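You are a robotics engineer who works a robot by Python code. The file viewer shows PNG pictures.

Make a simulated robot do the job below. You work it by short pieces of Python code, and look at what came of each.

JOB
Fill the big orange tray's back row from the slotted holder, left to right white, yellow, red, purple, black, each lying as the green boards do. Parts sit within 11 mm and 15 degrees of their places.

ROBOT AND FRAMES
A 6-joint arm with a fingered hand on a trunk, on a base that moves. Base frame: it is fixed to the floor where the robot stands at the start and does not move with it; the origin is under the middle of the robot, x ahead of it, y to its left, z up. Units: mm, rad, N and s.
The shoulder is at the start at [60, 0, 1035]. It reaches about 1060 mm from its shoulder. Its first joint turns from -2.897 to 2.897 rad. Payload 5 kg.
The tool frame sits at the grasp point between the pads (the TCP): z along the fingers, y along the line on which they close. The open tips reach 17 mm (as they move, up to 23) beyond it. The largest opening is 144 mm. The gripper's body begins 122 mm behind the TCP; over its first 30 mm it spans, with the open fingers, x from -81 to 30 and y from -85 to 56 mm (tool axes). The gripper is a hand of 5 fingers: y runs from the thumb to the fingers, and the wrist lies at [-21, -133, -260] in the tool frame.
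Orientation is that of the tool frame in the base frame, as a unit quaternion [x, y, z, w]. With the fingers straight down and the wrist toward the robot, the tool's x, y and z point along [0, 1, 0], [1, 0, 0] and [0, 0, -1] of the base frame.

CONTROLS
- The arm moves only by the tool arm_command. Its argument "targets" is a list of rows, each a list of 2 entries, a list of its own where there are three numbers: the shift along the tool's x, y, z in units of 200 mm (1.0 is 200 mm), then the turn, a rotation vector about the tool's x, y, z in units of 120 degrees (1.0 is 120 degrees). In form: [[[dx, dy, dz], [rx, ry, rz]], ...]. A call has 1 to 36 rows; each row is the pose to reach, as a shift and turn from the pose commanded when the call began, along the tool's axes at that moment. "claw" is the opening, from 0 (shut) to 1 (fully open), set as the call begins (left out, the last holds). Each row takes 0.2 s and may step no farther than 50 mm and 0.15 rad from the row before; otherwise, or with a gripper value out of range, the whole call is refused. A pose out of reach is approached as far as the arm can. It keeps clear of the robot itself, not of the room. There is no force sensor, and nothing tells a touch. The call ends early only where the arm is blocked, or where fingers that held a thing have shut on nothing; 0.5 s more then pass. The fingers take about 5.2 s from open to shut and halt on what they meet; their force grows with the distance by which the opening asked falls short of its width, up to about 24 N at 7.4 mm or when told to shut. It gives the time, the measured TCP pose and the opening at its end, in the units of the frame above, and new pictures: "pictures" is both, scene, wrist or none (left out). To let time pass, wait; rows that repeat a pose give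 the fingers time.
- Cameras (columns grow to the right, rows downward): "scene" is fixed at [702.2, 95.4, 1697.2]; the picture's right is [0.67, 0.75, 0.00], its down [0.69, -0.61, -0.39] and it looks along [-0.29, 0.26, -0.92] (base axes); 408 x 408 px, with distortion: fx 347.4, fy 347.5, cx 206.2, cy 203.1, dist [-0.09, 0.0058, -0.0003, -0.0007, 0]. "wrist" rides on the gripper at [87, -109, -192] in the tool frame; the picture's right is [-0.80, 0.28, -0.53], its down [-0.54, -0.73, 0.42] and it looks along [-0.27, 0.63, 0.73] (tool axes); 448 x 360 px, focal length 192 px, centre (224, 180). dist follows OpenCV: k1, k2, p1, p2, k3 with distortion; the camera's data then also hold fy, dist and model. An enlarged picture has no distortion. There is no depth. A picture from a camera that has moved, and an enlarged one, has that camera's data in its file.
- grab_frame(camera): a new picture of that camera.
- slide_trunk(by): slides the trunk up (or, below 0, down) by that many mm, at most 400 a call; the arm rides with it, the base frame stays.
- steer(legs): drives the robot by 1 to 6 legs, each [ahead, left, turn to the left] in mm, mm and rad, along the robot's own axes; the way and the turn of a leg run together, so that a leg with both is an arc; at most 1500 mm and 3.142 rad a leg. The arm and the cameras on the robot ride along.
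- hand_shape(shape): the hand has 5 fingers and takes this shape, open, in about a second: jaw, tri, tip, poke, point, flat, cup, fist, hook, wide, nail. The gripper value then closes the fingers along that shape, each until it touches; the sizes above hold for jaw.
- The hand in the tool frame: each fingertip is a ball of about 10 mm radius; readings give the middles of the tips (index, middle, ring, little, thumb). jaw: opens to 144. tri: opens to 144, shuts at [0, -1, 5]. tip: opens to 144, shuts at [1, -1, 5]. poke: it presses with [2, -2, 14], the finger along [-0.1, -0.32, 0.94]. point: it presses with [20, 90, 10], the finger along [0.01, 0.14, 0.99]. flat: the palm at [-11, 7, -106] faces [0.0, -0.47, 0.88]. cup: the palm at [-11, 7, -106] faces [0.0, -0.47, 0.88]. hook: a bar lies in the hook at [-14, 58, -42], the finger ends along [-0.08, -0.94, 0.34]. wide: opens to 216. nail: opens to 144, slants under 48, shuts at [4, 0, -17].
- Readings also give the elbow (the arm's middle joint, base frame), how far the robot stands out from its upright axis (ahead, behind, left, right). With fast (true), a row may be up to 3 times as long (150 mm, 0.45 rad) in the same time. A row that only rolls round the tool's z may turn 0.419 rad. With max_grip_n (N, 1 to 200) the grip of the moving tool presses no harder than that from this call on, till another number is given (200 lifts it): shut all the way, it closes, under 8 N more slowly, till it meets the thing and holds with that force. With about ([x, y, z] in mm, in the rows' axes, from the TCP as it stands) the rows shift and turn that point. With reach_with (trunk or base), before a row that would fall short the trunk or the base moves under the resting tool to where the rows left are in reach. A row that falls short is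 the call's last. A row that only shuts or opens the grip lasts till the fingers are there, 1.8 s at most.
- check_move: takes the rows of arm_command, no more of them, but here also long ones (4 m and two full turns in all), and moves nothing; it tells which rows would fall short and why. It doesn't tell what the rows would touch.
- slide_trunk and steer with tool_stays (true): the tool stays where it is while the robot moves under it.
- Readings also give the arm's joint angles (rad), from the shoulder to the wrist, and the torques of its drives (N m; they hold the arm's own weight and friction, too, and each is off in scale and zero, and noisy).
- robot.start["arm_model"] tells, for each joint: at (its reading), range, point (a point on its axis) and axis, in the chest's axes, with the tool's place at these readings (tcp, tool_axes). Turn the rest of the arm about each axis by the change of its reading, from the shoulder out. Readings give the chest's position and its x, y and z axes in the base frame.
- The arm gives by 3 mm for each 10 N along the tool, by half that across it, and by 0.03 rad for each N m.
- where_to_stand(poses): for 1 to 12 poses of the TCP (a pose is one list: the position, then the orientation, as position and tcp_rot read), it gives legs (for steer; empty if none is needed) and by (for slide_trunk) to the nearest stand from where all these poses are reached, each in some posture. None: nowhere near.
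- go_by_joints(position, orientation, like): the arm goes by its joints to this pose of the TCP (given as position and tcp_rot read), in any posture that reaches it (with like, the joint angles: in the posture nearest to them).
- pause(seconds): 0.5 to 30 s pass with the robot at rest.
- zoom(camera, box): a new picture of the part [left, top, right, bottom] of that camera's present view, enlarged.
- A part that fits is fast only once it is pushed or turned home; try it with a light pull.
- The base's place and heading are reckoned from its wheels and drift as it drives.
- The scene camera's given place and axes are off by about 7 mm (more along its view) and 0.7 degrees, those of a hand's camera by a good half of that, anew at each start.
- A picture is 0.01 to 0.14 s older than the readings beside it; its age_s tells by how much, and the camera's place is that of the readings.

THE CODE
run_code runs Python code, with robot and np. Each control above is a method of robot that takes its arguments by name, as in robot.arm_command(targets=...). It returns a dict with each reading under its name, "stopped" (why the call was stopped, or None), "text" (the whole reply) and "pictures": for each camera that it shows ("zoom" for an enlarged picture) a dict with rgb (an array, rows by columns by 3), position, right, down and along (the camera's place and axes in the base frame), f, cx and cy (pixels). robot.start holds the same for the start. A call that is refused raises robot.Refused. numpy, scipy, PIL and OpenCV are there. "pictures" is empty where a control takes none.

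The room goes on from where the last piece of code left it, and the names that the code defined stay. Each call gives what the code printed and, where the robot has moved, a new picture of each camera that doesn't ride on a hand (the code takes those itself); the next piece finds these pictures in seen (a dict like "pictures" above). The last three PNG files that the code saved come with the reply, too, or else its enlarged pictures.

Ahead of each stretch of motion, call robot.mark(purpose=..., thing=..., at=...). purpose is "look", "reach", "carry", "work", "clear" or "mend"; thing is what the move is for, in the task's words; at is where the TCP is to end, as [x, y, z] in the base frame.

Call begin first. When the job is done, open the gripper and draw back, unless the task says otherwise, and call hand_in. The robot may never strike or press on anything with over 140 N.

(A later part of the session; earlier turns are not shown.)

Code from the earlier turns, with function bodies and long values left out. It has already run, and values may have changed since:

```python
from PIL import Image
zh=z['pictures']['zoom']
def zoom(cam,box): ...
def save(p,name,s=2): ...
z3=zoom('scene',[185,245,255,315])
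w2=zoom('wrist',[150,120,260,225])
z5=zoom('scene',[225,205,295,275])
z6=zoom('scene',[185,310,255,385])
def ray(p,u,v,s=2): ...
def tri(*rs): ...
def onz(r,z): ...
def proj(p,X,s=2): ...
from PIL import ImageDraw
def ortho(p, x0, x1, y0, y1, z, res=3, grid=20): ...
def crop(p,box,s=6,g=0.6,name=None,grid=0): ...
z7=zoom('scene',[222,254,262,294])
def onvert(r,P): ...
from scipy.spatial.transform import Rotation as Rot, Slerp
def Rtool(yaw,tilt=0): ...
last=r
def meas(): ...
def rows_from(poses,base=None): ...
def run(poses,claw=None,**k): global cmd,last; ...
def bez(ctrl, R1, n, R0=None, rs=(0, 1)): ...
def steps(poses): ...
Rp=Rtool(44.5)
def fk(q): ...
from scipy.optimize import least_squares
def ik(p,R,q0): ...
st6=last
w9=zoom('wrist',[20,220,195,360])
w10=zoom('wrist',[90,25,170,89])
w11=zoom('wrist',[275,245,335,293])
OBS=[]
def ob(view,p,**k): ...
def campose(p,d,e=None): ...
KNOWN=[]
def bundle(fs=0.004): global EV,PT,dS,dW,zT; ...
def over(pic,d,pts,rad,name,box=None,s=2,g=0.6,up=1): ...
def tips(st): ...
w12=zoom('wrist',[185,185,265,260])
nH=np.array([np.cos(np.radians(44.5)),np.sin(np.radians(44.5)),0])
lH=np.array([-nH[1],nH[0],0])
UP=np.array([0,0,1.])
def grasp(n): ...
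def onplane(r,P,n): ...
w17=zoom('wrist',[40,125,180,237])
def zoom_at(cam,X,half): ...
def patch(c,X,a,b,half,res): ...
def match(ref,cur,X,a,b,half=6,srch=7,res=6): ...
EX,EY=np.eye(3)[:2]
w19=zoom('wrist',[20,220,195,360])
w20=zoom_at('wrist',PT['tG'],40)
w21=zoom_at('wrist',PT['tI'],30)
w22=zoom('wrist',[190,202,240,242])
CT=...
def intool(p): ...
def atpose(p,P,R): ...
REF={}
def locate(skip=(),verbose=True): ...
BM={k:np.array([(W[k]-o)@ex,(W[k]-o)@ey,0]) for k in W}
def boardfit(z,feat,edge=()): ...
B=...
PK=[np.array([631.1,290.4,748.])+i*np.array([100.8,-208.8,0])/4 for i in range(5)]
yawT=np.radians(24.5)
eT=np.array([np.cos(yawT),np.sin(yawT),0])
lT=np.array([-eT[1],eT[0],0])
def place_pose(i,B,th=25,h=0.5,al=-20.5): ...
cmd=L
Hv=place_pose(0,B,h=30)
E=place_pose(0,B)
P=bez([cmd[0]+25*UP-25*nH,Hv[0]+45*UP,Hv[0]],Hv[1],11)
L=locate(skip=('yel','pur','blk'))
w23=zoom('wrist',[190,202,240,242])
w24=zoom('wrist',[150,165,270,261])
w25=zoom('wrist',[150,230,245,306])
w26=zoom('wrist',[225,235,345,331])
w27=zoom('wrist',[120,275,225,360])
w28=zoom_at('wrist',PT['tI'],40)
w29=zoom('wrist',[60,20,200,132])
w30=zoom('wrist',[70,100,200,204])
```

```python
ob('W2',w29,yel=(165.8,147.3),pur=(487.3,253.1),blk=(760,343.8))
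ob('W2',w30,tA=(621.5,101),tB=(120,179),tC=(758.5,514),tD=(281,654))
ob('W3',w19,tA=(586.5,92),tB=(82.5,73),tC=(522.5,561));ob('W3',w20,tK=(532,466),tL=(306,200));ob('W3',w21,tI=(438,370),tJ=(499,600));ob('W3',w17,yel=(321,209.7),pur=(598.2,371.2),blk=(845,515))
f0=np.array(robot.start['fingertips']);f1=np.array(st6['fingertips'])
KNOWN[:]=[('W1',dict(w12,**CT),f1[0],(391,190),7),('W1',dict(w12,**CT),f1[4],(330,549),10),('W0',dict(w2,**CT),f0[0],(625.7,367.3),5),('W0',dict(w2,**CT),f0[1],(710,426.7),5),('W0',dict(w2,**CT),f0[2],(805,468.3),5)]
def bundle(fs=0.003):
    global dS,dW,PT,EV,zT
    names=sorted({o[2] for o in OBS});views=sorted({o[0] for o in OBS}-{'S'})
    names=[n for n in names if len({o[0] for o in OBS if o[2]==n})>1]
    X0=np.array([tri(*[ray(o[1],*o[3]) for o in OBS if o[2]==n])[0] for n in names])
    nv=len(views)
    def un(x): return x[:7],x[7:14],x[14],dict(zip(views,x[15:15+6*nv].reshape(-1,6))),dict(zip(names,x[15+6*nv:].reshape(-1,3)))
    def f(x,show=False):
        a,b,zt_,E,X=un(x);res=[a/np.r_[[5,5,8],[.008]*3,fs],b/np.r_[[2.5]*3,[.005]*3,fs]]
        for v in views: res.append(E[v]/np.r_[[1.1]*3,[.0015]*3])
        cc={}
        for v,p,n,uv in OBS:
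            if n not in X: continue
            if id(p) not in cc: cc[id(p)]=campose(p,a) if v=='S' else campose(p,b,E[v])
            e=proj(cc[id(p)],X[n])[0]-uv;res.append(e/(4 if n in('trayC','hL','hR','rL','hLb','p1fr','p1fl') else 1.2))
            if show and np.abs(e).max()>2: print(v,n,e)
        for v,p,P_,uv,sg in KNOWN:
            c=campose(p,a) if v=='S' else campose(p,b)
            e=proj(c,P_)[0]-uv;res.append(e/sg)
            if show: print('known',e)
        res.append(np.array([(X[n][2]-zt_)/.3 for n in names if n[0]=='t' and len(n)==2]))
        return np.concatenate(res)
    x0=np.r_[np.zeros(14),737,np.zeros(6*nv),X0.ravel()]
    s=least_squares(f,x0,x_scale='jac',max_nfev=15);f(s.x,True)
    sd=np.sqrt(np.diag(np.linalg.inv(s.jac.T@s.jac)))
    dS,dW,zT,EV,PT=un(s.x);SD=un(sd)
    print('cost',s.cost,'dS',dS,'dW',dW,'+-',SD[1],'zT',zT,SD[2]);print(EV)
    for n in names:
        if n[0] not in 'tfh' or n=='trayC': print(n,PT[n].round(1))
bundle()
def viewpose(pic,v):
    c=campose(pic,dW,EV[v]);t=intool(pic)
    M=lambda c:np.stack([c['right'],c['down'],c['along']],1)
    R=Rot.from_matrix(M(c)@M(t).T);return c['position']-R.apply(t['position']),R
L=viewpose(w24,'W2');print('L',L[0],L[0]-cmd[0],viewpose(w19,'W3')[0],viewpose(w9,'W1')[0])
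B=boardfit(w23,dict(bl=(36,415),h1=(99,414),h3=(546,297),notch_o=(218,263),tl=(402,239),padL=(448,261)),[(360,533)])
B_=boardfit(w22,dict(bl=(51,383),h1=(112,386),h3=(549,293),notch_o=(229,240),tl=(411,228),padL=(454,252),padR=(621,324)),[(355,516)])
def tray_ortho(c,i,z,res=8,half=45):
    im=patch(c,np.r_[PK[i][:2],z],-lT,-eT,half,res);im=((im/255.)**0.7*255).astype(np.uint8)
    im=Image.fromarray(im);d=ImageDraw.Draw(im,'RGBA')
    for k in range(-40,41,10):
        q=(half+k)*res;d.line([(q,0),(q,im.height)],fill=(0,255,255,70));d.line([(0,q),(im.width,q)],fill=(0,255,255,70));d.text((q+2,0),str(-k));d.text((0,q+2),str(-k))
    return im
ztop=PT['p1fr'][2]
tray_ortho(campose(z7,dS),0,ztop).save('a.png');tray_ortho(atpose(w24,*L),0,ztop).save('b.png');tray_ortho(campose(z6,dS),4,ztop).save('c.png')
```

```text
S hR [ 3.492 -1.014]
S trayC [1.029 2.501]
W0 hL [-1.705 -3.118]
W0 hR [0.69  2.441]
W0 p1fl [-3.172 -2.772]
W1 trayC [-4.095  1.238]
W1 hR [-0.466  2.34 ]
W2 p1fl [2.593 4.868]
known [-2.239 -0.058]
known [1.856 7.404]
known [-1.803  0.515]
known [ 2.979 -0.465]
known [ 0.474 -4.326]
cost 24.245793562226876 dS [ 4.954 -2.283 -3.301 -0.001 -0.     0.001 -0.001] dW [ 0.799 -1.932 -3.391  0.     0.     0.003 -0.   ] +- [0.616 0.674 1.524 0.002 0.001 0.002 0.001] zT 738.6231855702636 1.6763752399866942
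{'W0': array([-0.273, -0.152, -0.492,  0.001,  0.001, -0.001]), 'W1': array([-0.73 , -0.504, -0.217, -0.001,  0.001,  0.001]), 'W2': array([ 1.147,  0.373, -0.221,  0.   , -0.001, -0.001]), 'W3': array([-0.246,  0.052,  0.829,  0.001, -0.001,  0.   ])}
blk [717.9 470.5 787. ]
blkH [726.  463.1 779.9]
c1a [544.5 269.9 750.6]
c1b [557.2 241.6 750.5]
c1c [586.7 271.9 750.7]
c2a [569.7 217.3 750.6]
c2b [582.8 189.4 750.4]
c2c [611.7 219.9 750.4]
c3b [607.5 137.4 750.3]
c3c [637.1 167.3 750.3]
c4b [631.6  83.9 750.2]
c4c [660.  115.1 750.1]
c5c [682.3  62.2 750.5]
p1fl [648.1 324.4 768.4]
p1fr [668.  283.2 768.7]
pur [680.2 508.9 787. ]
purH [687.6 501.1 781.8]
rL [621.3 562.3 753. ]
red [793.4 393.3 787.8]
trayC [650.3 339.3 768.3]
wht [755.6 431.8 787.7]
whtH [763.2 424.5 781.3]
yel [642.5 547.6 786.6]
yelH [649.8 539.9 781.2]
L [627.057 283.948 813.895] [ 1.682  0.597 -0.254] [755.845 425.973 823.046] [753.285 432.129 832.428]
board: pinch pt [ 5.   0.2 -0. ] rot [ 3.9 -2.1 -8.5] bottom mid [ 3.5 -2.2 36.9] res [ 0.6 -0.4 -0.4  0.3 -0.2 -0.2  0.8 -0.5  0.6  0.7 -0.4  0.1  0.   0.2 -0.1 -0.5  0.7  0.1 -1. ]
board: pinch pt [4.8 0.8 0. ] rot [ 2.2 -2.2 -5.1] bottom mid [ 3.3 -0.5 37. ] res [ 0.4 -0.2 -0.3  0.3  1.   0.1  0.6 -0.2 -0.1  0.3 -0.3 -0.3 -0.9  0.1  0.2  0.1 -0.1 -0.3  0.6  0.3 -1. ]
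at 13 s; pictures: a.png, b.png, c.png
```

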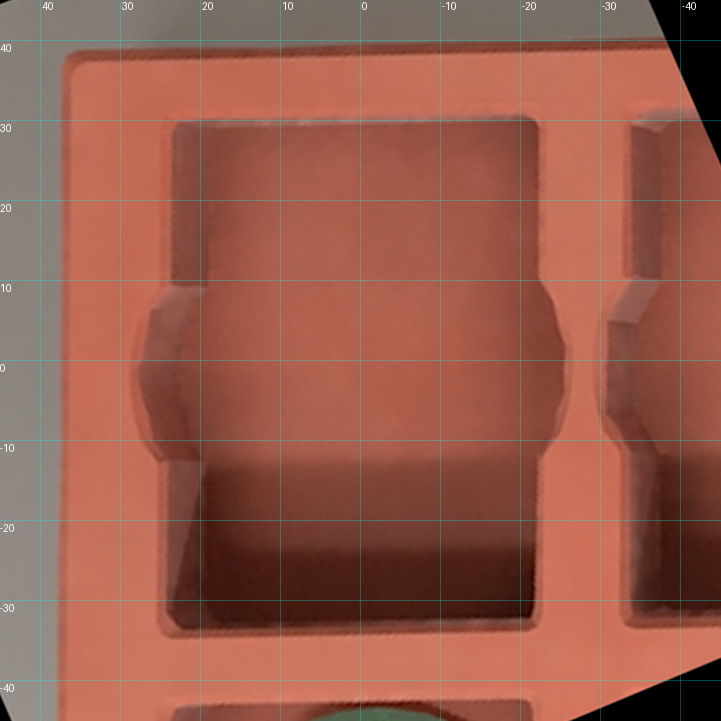

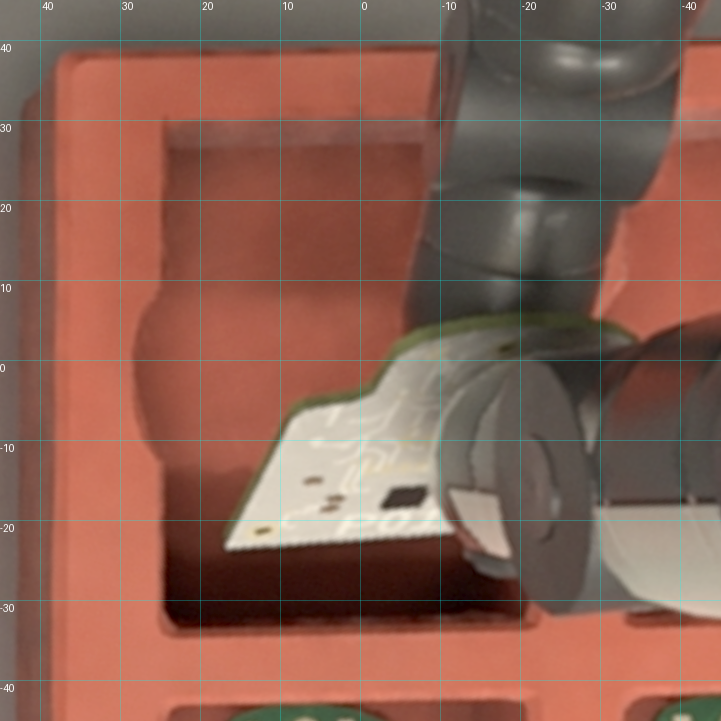

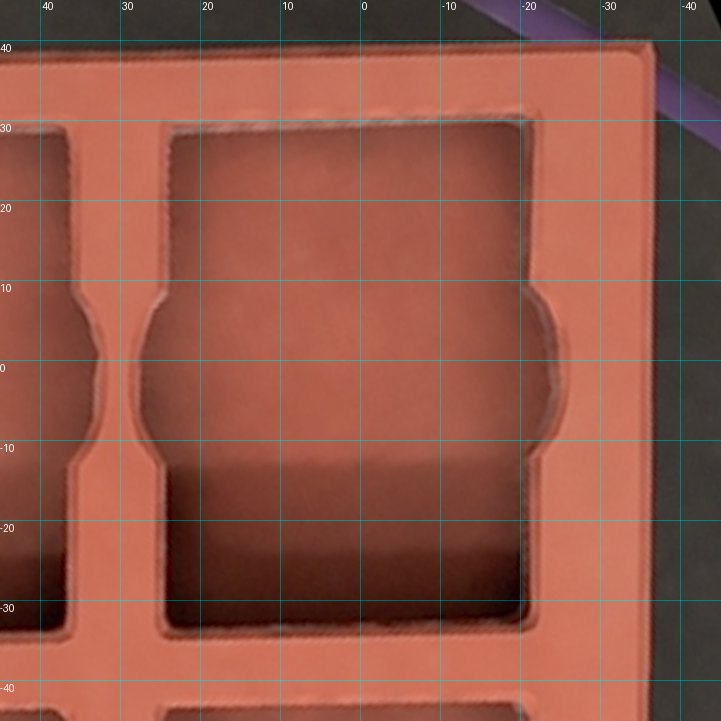

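```python
PK=[PK[i]+(-1.3-0.15*i)*eT+(1.2+0.12*i)*lT+np.array([0,0,0.2-0.08*i]) for i in range(5)]
yawT=np.radians(24.8);eT=np.array([np.cos(yawT),np.sin(yawT),0]);lT=np.array([-eT[1],eT[0],0])
def setref():
    for ref,ns in [(w9,['tA','tB','tC']),(w10,['tK','tL']),(w11,['tI','tJ'])]:
        for n in ns: REF[n]=(campose(ref,dW,EV['W1']),EX,EY)
    REF['tD']=(campose(z5,dS),EX,EY)
    for n in ['yel','pur','blk']: REF[n]=(campose(w29,dW,EV['W2']),lH,UP)
    for n in ['c1c','c2c','c3c','c1b','c3b']: REF[n]=(campose(z3,dS),EX,EY)
    for n in ['c4c','c5c']: REF[n]=(campose(z6,dS),EX,EY)
setref()
def inpocket(i,X): X=np.atleast_2d(X)-PK[i];return np.c_[X@eT,X@lT,X[:,2]].round(1)
cmd=L
E=place_pose(0,B,th=24,h=0.6)
print('open idx, DIP, thumb',inpocket(0,E[0]+E[1].apply([[8.7,20,6.5],[9,35,-10],[0.5,-22,3.5]])))
robot.mark(purpose='carry',thing='white board',at=E[0].round().tolist())
run(bez([E[0]+24*UP,E[0]+20*UP,E[0]],E[1],6,rs=(0,0.5)))
L=locate()
w31=zoom('wrist',[190,202,240,242]);crop(w31,[0,0,448,360],2,0.8,'a.png')
w32=zoom('wrist',[150,165,270,261]);crop(w32,[0,0,448,360],2,0.7,'b.png')
print(inpocket(0,L[0]+L[1].apply(B[0]+B[1].apply([BM['bl'],BM['br']]))))
```

```text
open idx, DIP, thumb [[  8.9   0.9  22.5]
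 [ 28.5  -1.6  32.9]
 [-30.3  -1.   39.9]]
t 14.4 pos [622.5 282.4 784.6] err [-1.  -0.4  0.8] rot err [-0.06 -0.19  0.08] open 11.5 stopped None tips [1.6, 10.1, 2.7] [-1.2, -8.4, 2.1]
locate [('tI', 0.94), ('tJ', 0.89), ('tD', 0.79), ('yel', 0.94), ('pur', 0.92), ('blk', 0.93), ('c1c', 0.93), ('c2c', 0.81), ('c3c', 0.88), ('c3b', 0.88), ('c4c', 0.76)] res [ 0.4  0.2 -0.3  0.2 -0.9 -0.2 -0.5  0.1 -0.1  0.2  0.4  0.4  0.9 -0.7  0.3 -0.4  0.4 -0.7  0.5  0.6 -1.1  0.4] 
  true [623.3 283.  785. ] -meas [0.8 0.6 0.4] [-0.01  0.12  0.07] -cmd [-0.2  0.2  1.1]
[[-23.1  19.1   2.8]
 [-23.  -18.7   2.9]]
at 14 s; pictures: scene, a.png, b.png
```

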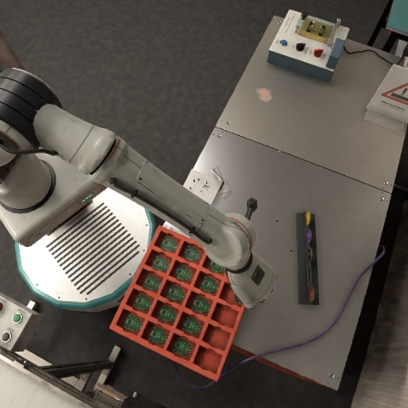

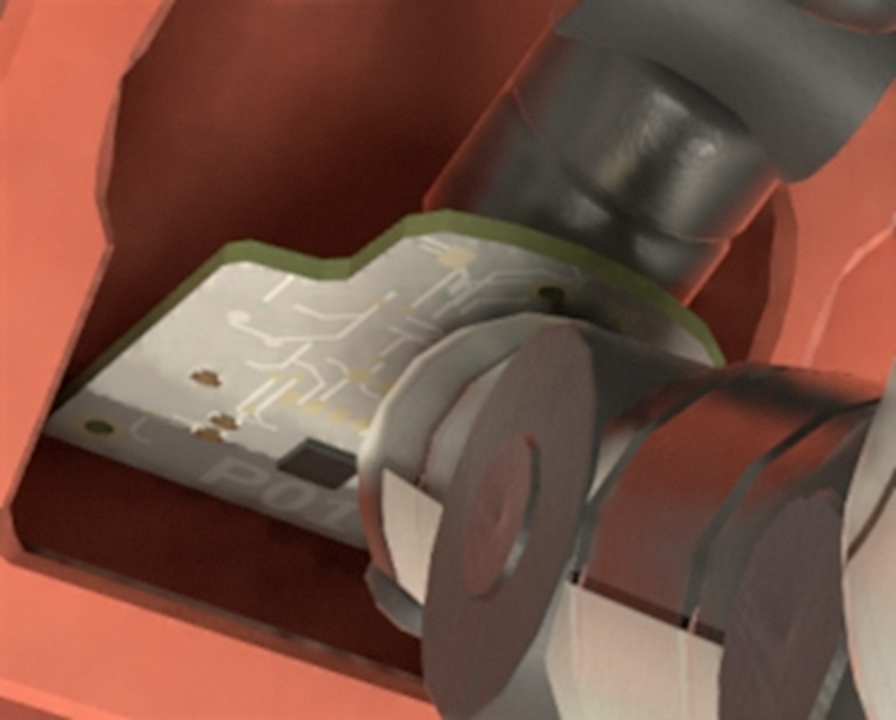

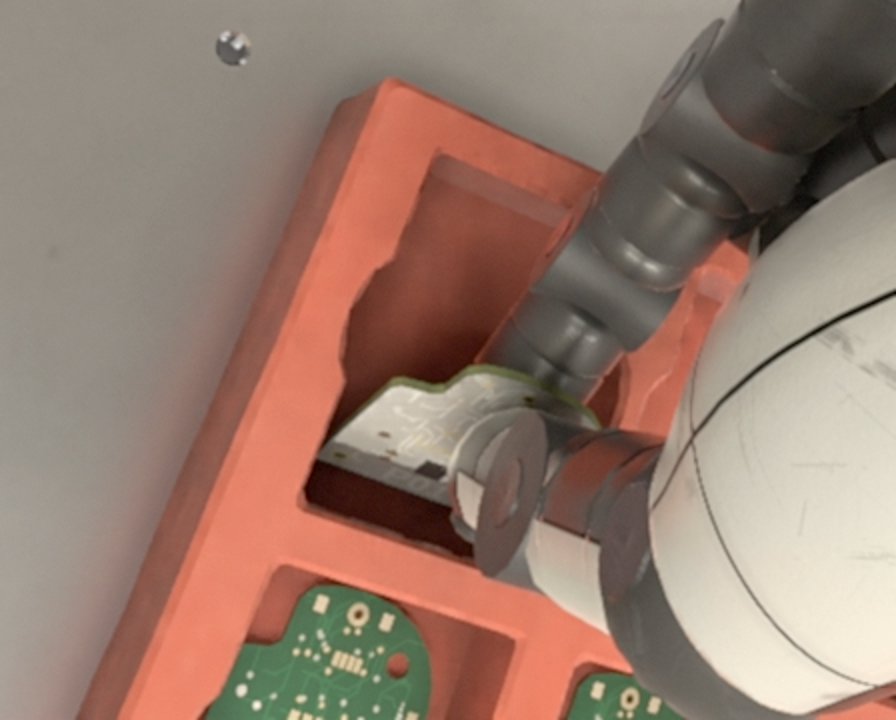

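```python
cmd=L;p0=cmd[0].copy()
robot.mark(purpose='carry',thing='white board',at=(p0+2*eT+3*UP).round().tolist())
run([(p0+a*eT+h*UP,cmd[1]) for a,h in [(1.2,-1),(1.2,-1),(1.2,-0.5),(1.5,1),(2,3)]],claw=0.17)
w31=zoom('wrist',[180,190,250,246]);crop(w31,[0,0,448,360],2,0.7,'a.png')
L=locate();print(inpocket(0,L[0]+L[1].apply(last['fingertips'])))
```

```text
t 15.8 pos [623.7 282.  787.1] err [-1.4 -1.8 -0.9] rot err [-0.1  -0.01 -0.01] open 23.8 stopped None tips [0.0, 21.7, 5.8] [-0.2, -22.8, 4.0]
locate [('tI', 0.93), ('tJ', 0.88), ('tD', 0.73), ('yel', 0.95), ('pur', 0.92), ('blk', 0.93), ('c1c', 0.91), ('c3c', 0.73), ('c3b', 0.88), ('c4c', 0.77)] res [ 0.6  0.9 -0.6 -0.5 -0.3  0.4  0.2  0.2 -0.6 -0.2  0.1 -0.1  0.8 -1.5  0.1 -0.   0.8  0.2 -1.1  0.5] 
  true [624.9 282.9 786.5] -meas [ 1.2  0.9 -0.6] [-0.02  0.08  0.02] -cmd [-0.3 -0.9 -1.4]
[[ 10.6  -8.4  25.5]
 [ 11.1 -18.7 106.1]
 [  6.1 -41.1 120.9]
 [  4.6 -57.6 127.3]
 [-30.1  -2.   42.4]]
at 16 s; pictures: scene, a.png
```

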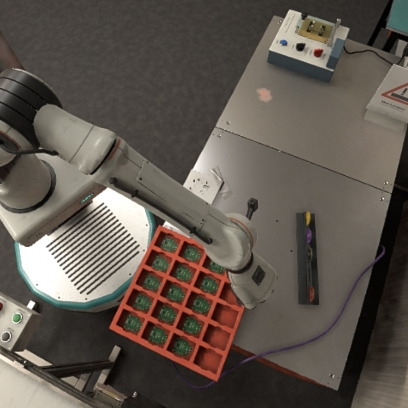

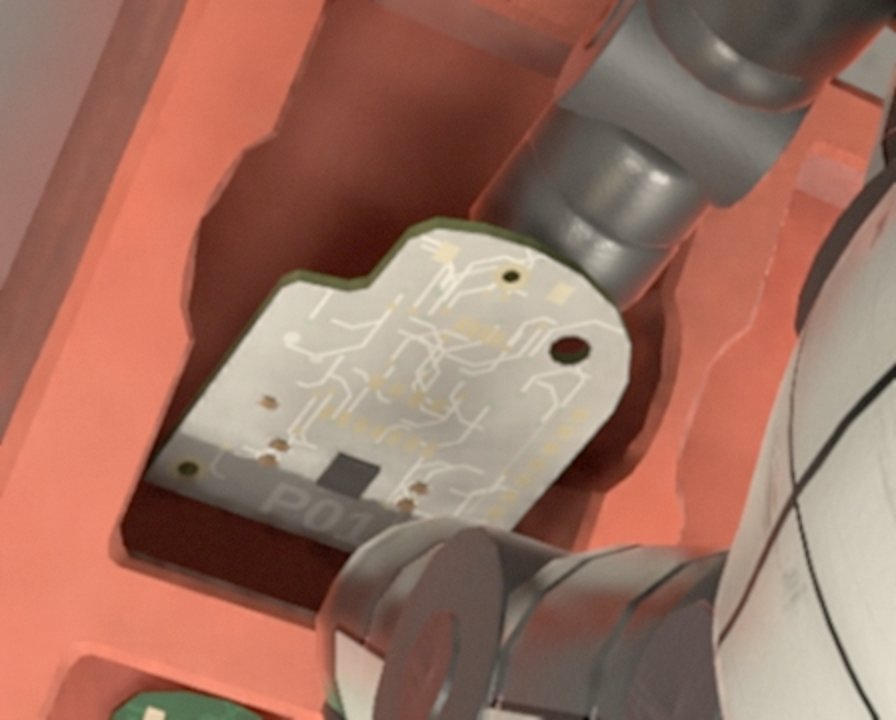

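```python
def worldfit(c,feat,i,th=40):
    t=np.radians(th);R0=Rot.from_matrix(np.stack([-lT,np.sin(t)*eT+np.cos(t)*UP,-np.cos(t)*eT+np.sin(t)*UP],1))
    def pose(x): return PK[i]-21*eT+2*UP+x[:3],R0*Rot.from_rotvec(x[3:])
    def f(x):
        t,R=pose(x);return np.concatenate([(proj(c,t+R.apply(BM[k]))[0]-uv)/(1.5 if k[0] in 'hpd' else 3) for k,uv in feat.items()]+[x[:3]/[10,10,2],x[3:]/0.5])
    s=least_squares(f,np.zeros(6),x_scale='jac');t,R=pose(s.x)
    print('bl,br,top',inpocket(i,t+R.apply([BM['bl'],BM['br'],BM['t2']])).tolist(),'tilt',np.degrees(np.arccos(R.apply([0,1,0])[2])).round(1),'res',np.abs(s.fun).max().round(1))
worldfit(atpose(w31,*L),dict(h1=(188,468),h3=(511,276),padL=(445,253),padR=(561,293),H=(569,349),notch_o=(286,283),tl=(421,233)),0)
```

```text
bl,br,top [[-24.6, 17.9, 2.3], [-24.4, -19.9, 1.9], [8.1, -3.1, 36.3]] tilt 43.6 res 1.5
at 16 s; pictures: none, as the robot has not moved
```

```python
cmd=L;p0=cmd[0].copy()
robot.mark(purpose='clear',thing='white board',at=(p0+21*eT+18*UP).round().tolist())
run([(p0+a*eT+h*UP,cmd[1]) for a,h in [(3,1),(7,2.5),(11,4),(15,6),(19,10),(21,18)]])
L=locate()
w31=zoom('wrist',[170,200,250,264]);crop(w31,[0,0,448,360],2,0.7,'a.png')
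tray_ortho(atpose(w31,*L),0,750.6).save('b.png')
```

```text
t 17.5 pos [644.5 293.3 804.3] err [ 0.6  1.5 -0.2] rot err [-0.08  0.    0.02] open 24.8 stopped None tips [1.8, 22.4, 5.5] [-0.2, -22.8, 4.0]
locate [('tI', 0.96), ('tJ', 0.89), ('tD', 0.85), ('yel', 0.95), ('pur', 0.94), ('blk', 0.94), ('c3b', 0.89), ('c4c', 0.78)] res [-0.  -0.3 -0.8 -0.5  0.6  0.1  0.2 -0.3  0.   0.2 -0.1 -0.1 -0.   0.7 -0.4  0.2] 
  true [644.2 293.6 803.6] -meas [-0.3  0.3 -0.7] [0.03 0.09 0.02] -cmd [ 0.3  1.8 -1. ]
at 17 s; pictures: scene, a.png, b.png
```

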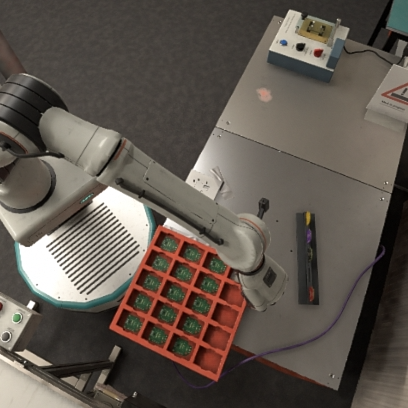

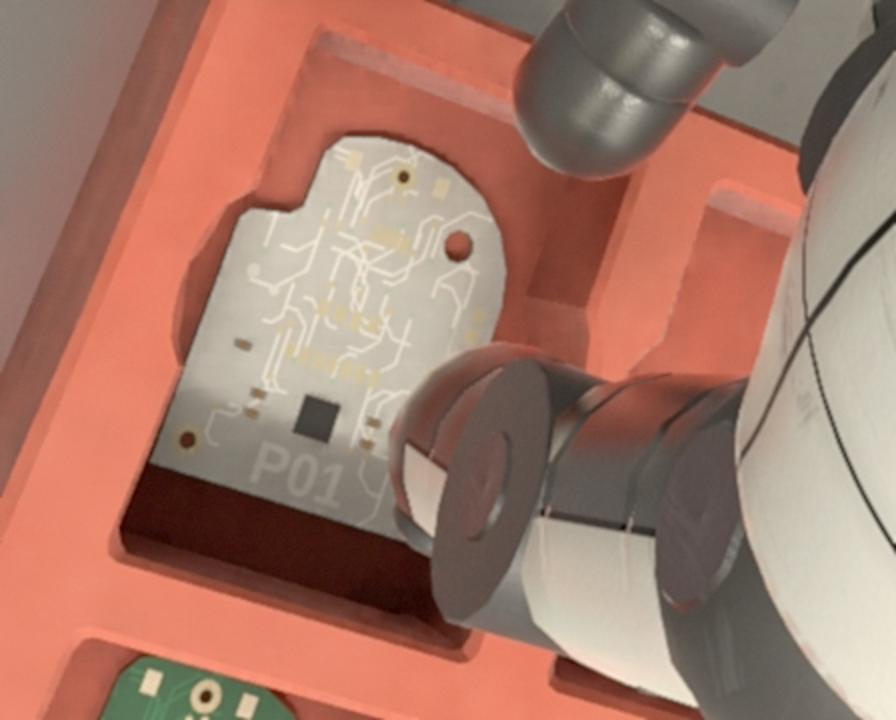

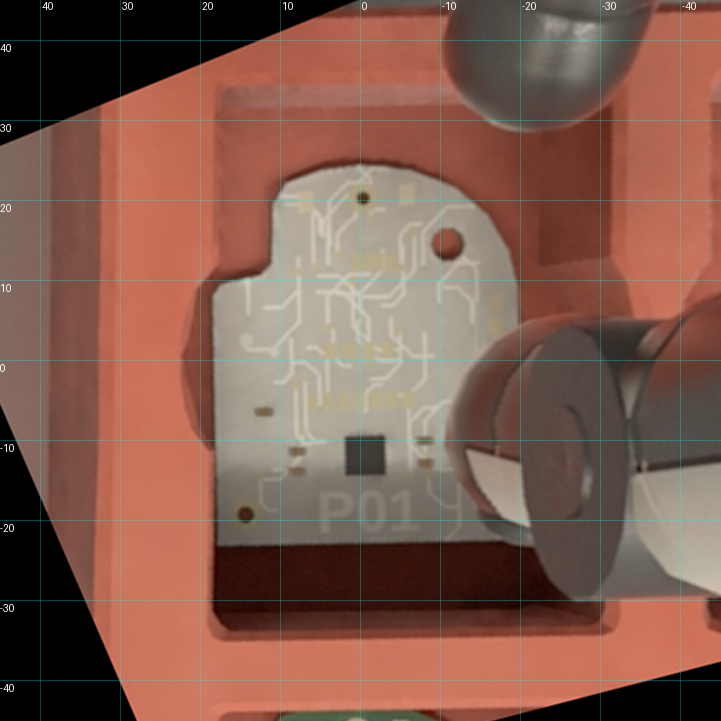

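```python
H3={n:PT[n].copy() for n in ['yel','pur','blk','red']}
for n in H3: H3[n][2]=787.0
def grasp(n): return H3[n]-Rp.apply([2.7,0.5,-5])
def reach(n,name,nrows):
    global cmd
    G=grasp(n);robot.mark(purpose='reach',thing=name,at=G.round().tolist())
    P=bez([cmd[0]+45*UP+10*eT,G+100*UP,G+80*UP,G+45*UP,G],Rp,nrows);print(steps(P))
    T=np.array([p+R.apply([5,22,6]) for p,R in P]);print(np.c_[(T-H3[n])@nH,(T-H3[n])@lH,T[:,2]-792].round(0)[-8:].tolist())
    return P
cmd=L
P=reach('yel','yellow board',14)
print(robot.check_move(targets=rows_from(P))['text'])
for k,i in dict(c1c=0,c2c=1,c3c=2,c4c=3,c5c=4).items(): print(k,inpocket(i,PT[k]))
```

```text
(np.float64(34.17148423454912), 0.06458269184432963)
[[-51.0, -80.0, 54.0], [-27.0, -54.0, 57.0], [-5.0, -29.0, 55.0], [14.0, -8.0, 43.0], [21.0, 0.0, 21.0], [21.0, 2.0, 1.0], [22.0, 2.0, -11.0], [22.0, 2.0, -16.0]]
every row is in reach
fingertips at the last pose, as now bent (base frame): [[659.0, 560.0, 777.0], [650.0, 529.0, 850.0], [661.0, 511.0, 862.0], [671.0, 498.0, 871.0], [628.0, 527.0, 779.0]]
c1c [[-46.8   0.6   2.5]]
c2c [[-46.7   0.8   2.3]]
c3c [[-46.6   0.2   2.2]]
c4c [[-48.5   1.    2.2]]
c5c [[-51.3   1.5   2.6]]
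at 17 s; pictures: scene
```

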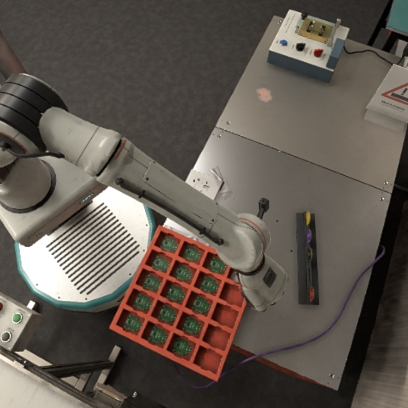

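```python
def reach(n,name,nrows):
    G=grasp(n);robot.mark(purpose='reach',thing=name,at=G.round().tolist())
    P=bez([cmd[0]+30*UP+10*eT,G+75*UP,G+65*UP,G+40*UP,G],Rp,nrows,rs=(0,0.85));print(steps(P))
    T=np.array([p+R.apply([5,22,6]) for p,R in P]);print(np.c_[(T-H3[n])@nH,(T-H3[n])@lH,T[:,2]-792].round(0)[-8:].tolist())
    return P
P=reach('yel','yellow board',13)
run(P)
L=locate()
print('h3 in tool',L[1].inv().apply(H3['yel']-L[0]))
w31=zoom('wrist',[180,190,250,246]);crop(w31,[0,0,448,360],2,0.7,'a.png');print(proj(atpose(w31,*L),PT['yel']))
```

```text
(np.float64(34.79421029499472), 0.08215807230995008)
[[-65.0, -94.0, 37.0], [-41.0, -67.0, 40.0], [-17.0, -41.0, 42.0], [4.0, -17.0, 39.0], [19.0, -1.0, 24.0], [21.0, 2.0, 3.0], [21.0, 2.0, -11.0], [22.0, 2.0, -16.0]]
t 20.5 pos [644.7 544.3 782.1] err [ 0.7 -1.   0.1] rot err [0.  0.  0.3] open 29.5 stopped None tips [9.8, 21.9, 5.3] [0.0, -24.2, 3.9]
locate [('tK', 0.76), ('tL', 0.78), ('yel', 0.93)] res [ 0.7  0.5 -0.2 -0.3 -0.3  0. ] 
  true [644.  543.4 780.7] -meas [-0.7 -0.9 -1.4] [ 0.02 -0.03 -0.1 ] -cmd [-0.  -1.9 -1.3]
h3 in tool [ 4.062  1.846 -6.26 ]
[[536.076 360.161]]
at 20 s; pictures: scene, a.png
```

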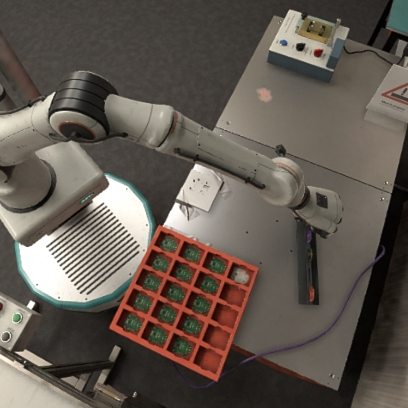

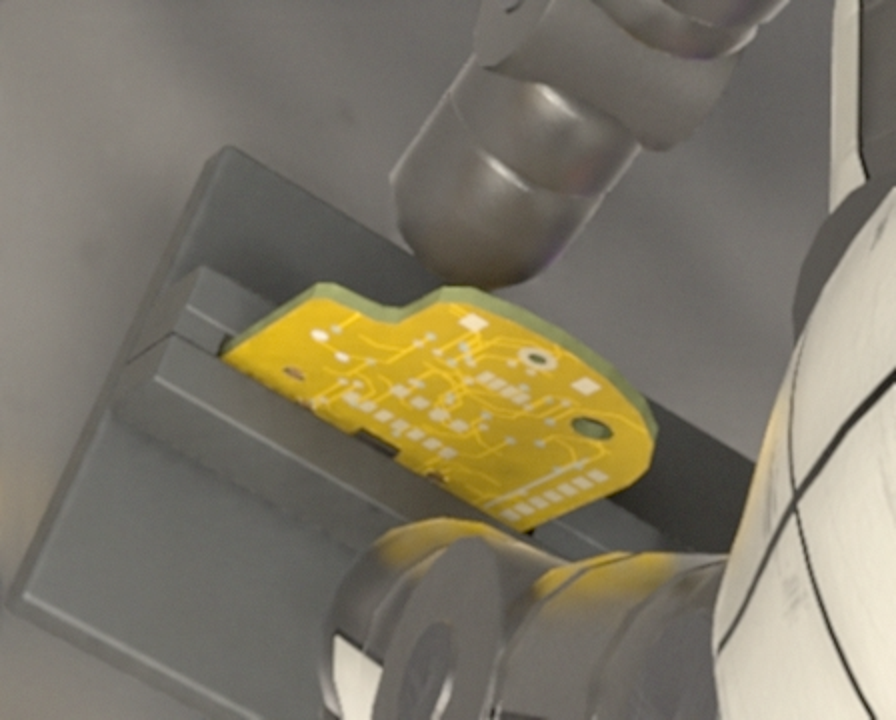

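```python
def pinch(n,name):
    global cmd
    cmd=L;G=H3[n]-L[1].apply([3.3,0.5,-5.5]);robot.mark(purpose='reach',thing=name,at=G.round().tolist())
    run([(G,L[1])]*6,claw=0,max_grip_n=10)
    z=zoom('wrist',[190,202,240,242]);crop(z,[0,0,448,360],2,0.8,'a.png');print('expected h3',proj(intool(z),np.array([3.3,0.5,-5.5])))
pinch('yel','yellow board')
```

```text
t 22.1 pos [644.3 544.6 782.8] err [-0.2 -0.3  1.3] rot err [-0.07  0.05 -0.1 ] open 32.1 stopped None tips [9.1, 37.5, 6.4] [-0.2, -9.5, 4.6]
expected h3 [[571.318 312.643]]
at 23 s; pictures: scene, a.png
```

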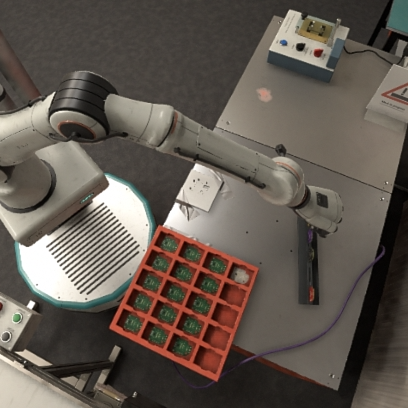

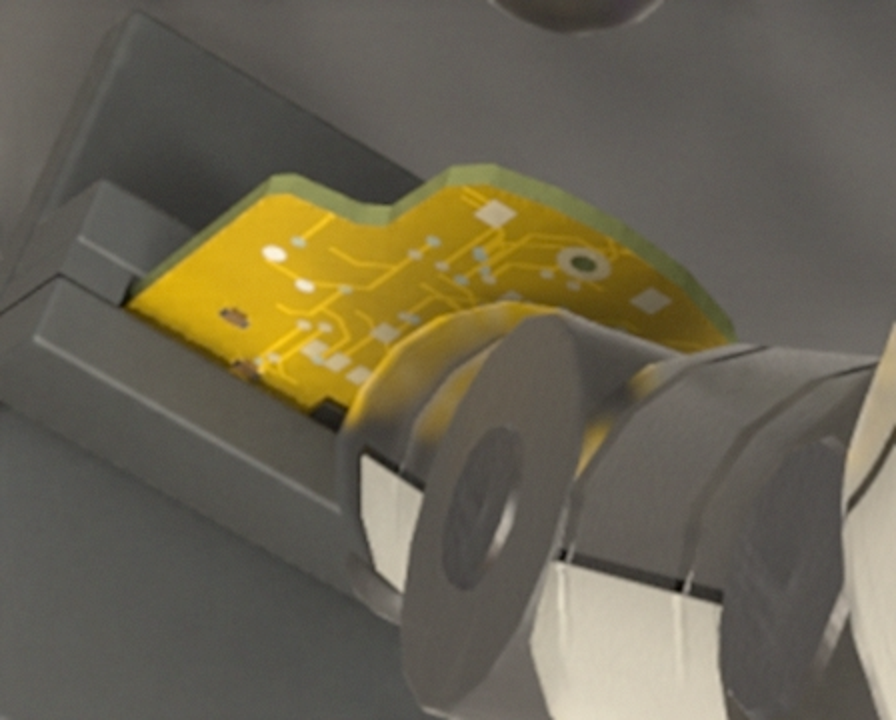

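```python
print(last['text'])
w31=zoom('wrist',[180,120,330,240]);crop(w31,[0,0,448,360],2,0.55,'a.png')
z=zoom('scene',[285,175,355,245]);save(z,'b.png')
print(robot.check_move(targets=[[[0,0,0],[0,0,0]]])['text']); print(tips(last))
```

```text
time: 22.1
position: [644.3, 544.6, 782.8]
tcp_rot: [0.389, 0.921, 0.001, 0.0]
opening: 32.1
shape: tip
fingertips: [[9.1, 37.5, 6.4], [-21.3, -5.4, -66.9], [-36.9, -10.1, -78.9], [-52.0, -11.0, -88.1], [-0.2, -9.5, 4.6]]
joint angles: [-0.712, 0.874, 0.0, 1.262, -0.002, 0.415, -0.248]
joint torques: [0.16, -40.56, -0.06, -16.22, 0.19, -2.0, -0.05]
elbow: [283.7, 192.4, 1231.2]
joints allow a turn about the tool's z of: [0.0, 0.0]
trunk travel left (down, up): [-444.0, 146.0]
robot x, y, heading: [2.2, -0.1, 0.005]
stands out: [729.0, 319.0, 612.0, 319.0]
chest position: [0.6, 2.3, 1034.1]
chest axes: [[1.0, 0.0, -0.0013], [0.0, 1.0, -0.0019], [0.0013, 0.0019, 1.0]]
every row is in reach
fingertips at the last pose, as now bent (base frame): [[661.0, 563.0, 780.0], [655.0, 528.0, 868.0], [666.0, 514.0, 877.0], [677.0, 501.0, 884.0], [646.0, 548.0, 783.0]]
[[664.842 577.281 776.476]
 [655.228 525.443 849.673]
 [662.726 510.961 861.653]
 [672.602 499.492 870.839]
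 [637.633 537.841 778.182]]
at 24 s; pictures: scene, a.png, b.png
```

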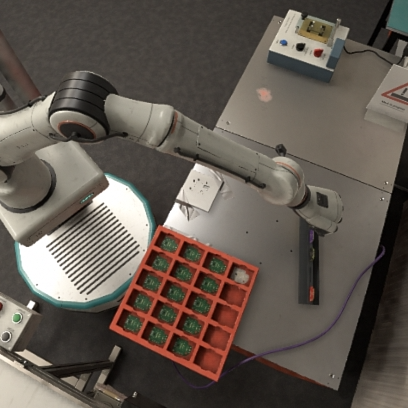

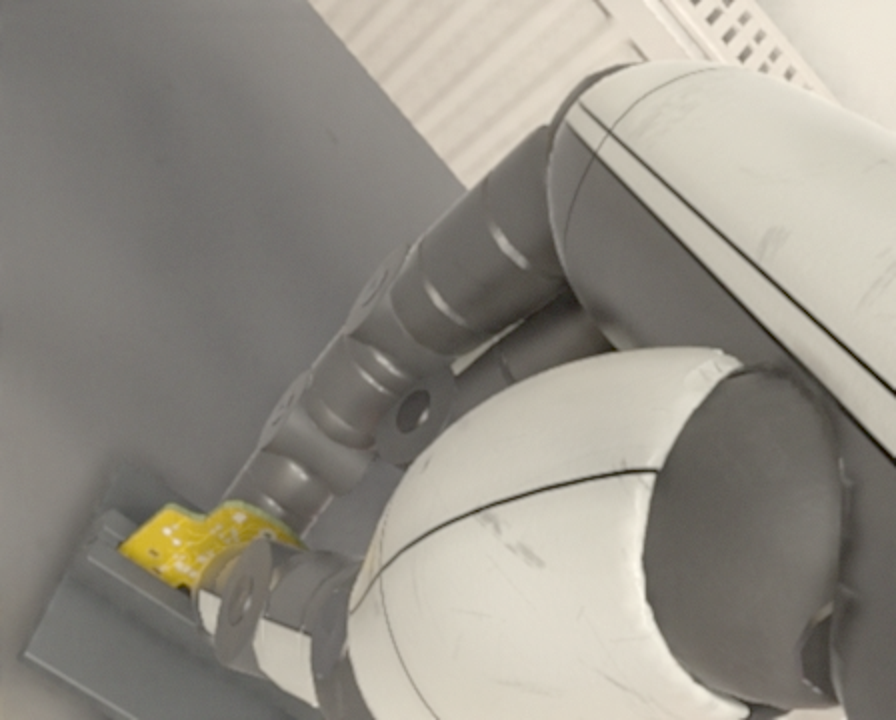

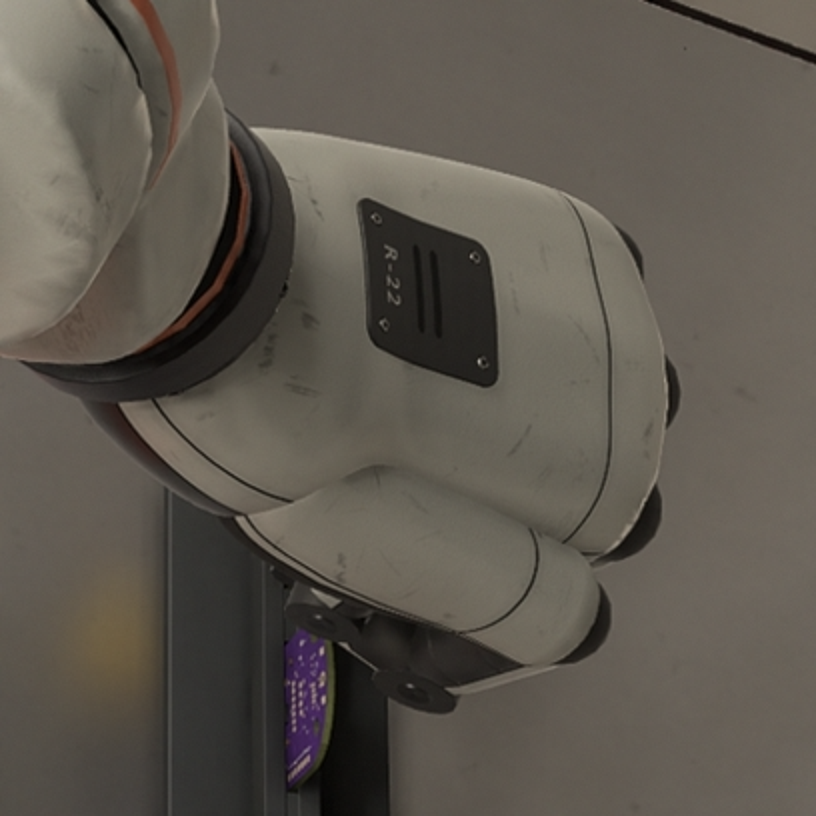

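```python
w31=zoom('wrist',[180,185,250,241]);crop(w31,[0,0,448,360],2,0.7,'a.png')
z=zoom('scene',[270,235,350,315]);ortho(campose(z,dS),620,860,320,560,741.5,4,20).save('b.png');ortho(campose(zh,dS),620,860,320,560,741.5,4,20).save('c.png')
def tipsnow():
    r=robot.check_move(targets=[[[0,0,0],[0,0,0]]]);T=np.array([v for k,v in r.items() if k.startswith('fingertips')][0]);return cmd[1].inv().apply(T-cmd[0]).round(1)
print(tipsnow())
```

```text
[[   1.5   24.5    1.5]
 [ -19.5   -4.1  -86.5]
 [ -37.2   -6.   -95.5]
 [ -54.2   -7.1 -102.5]
 [   1.2    3.3   -1.5]]
at 24 s; pictures: scene, a.png, b.png, c.png
```

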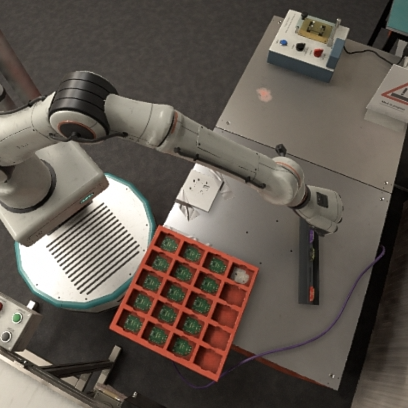

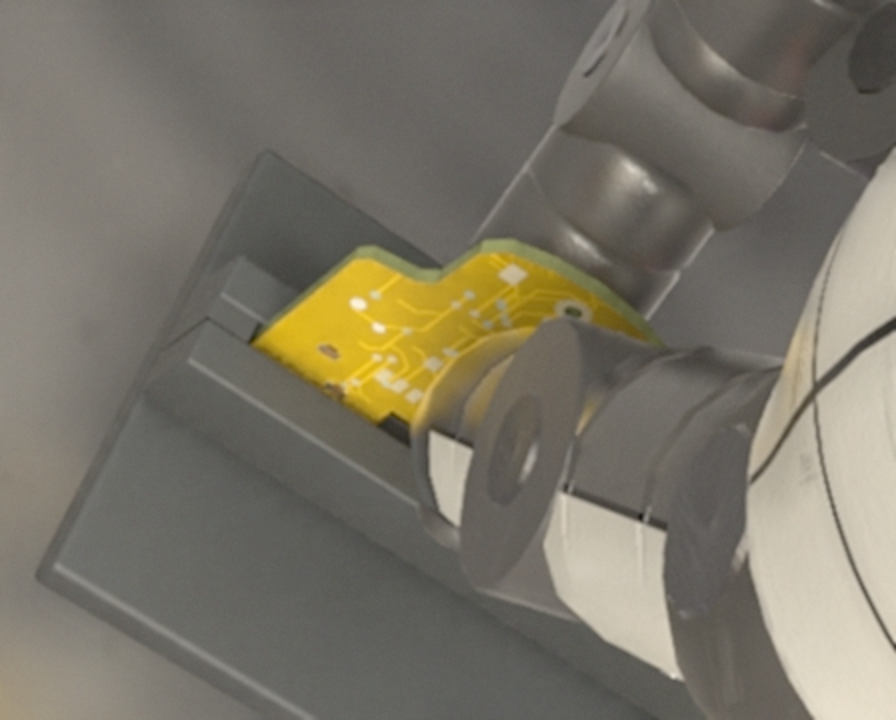

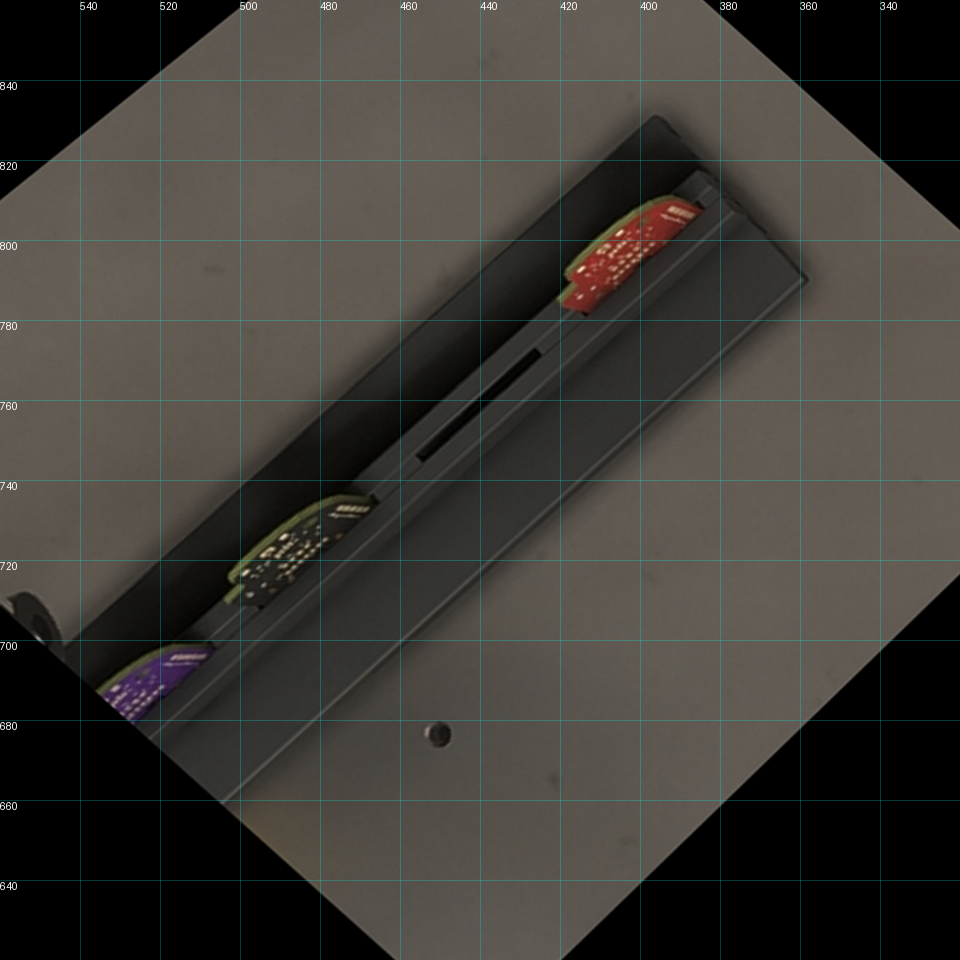

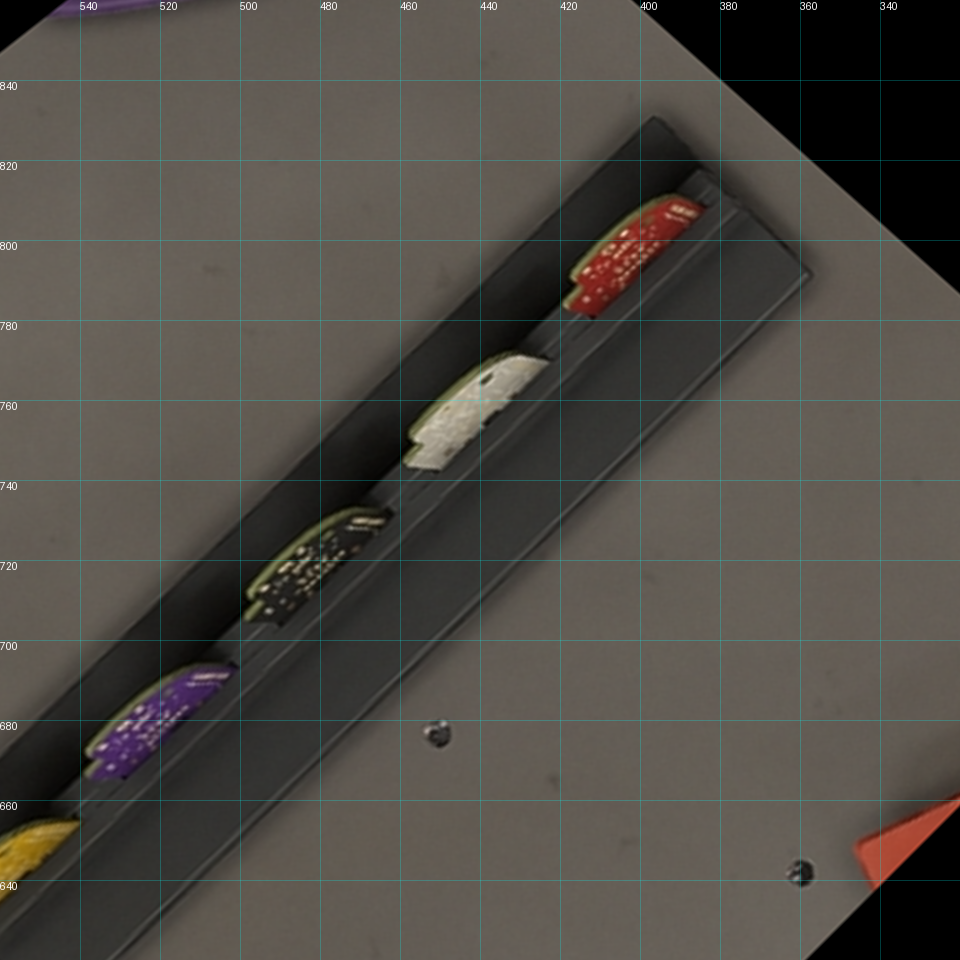

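```python
for n in ('yel','pur','blk'): REF.pop(n)
p0=cmd[0].copy()
robot.mark(purpose='carry',thing='yellow board',at=[640,227,788])
run([(p0-a*nH+h*UP,cmd[1]) for a,h in [(0.7,2),(1,8),(1,16),(2,26),(4,34)]])
w31=zoom('wrist',[190,190,246,235]);crop(w31,[0,0,448,360],2,0.8,'a.png')
save(zoom('wrist',[140,160,300,288]),'b.png')
```

```text
t 25.4 pos [641.7 543.2 817.3] err [0.1 1.1 1.8] rot err [-0.07  0.05 -0.1 ] open 13.1 stopped None tips [0.8, 24.0, 3.7] [-0.4, 3.6, 2.5]
at 25 s; pictures: scene, a.png, b.png
```

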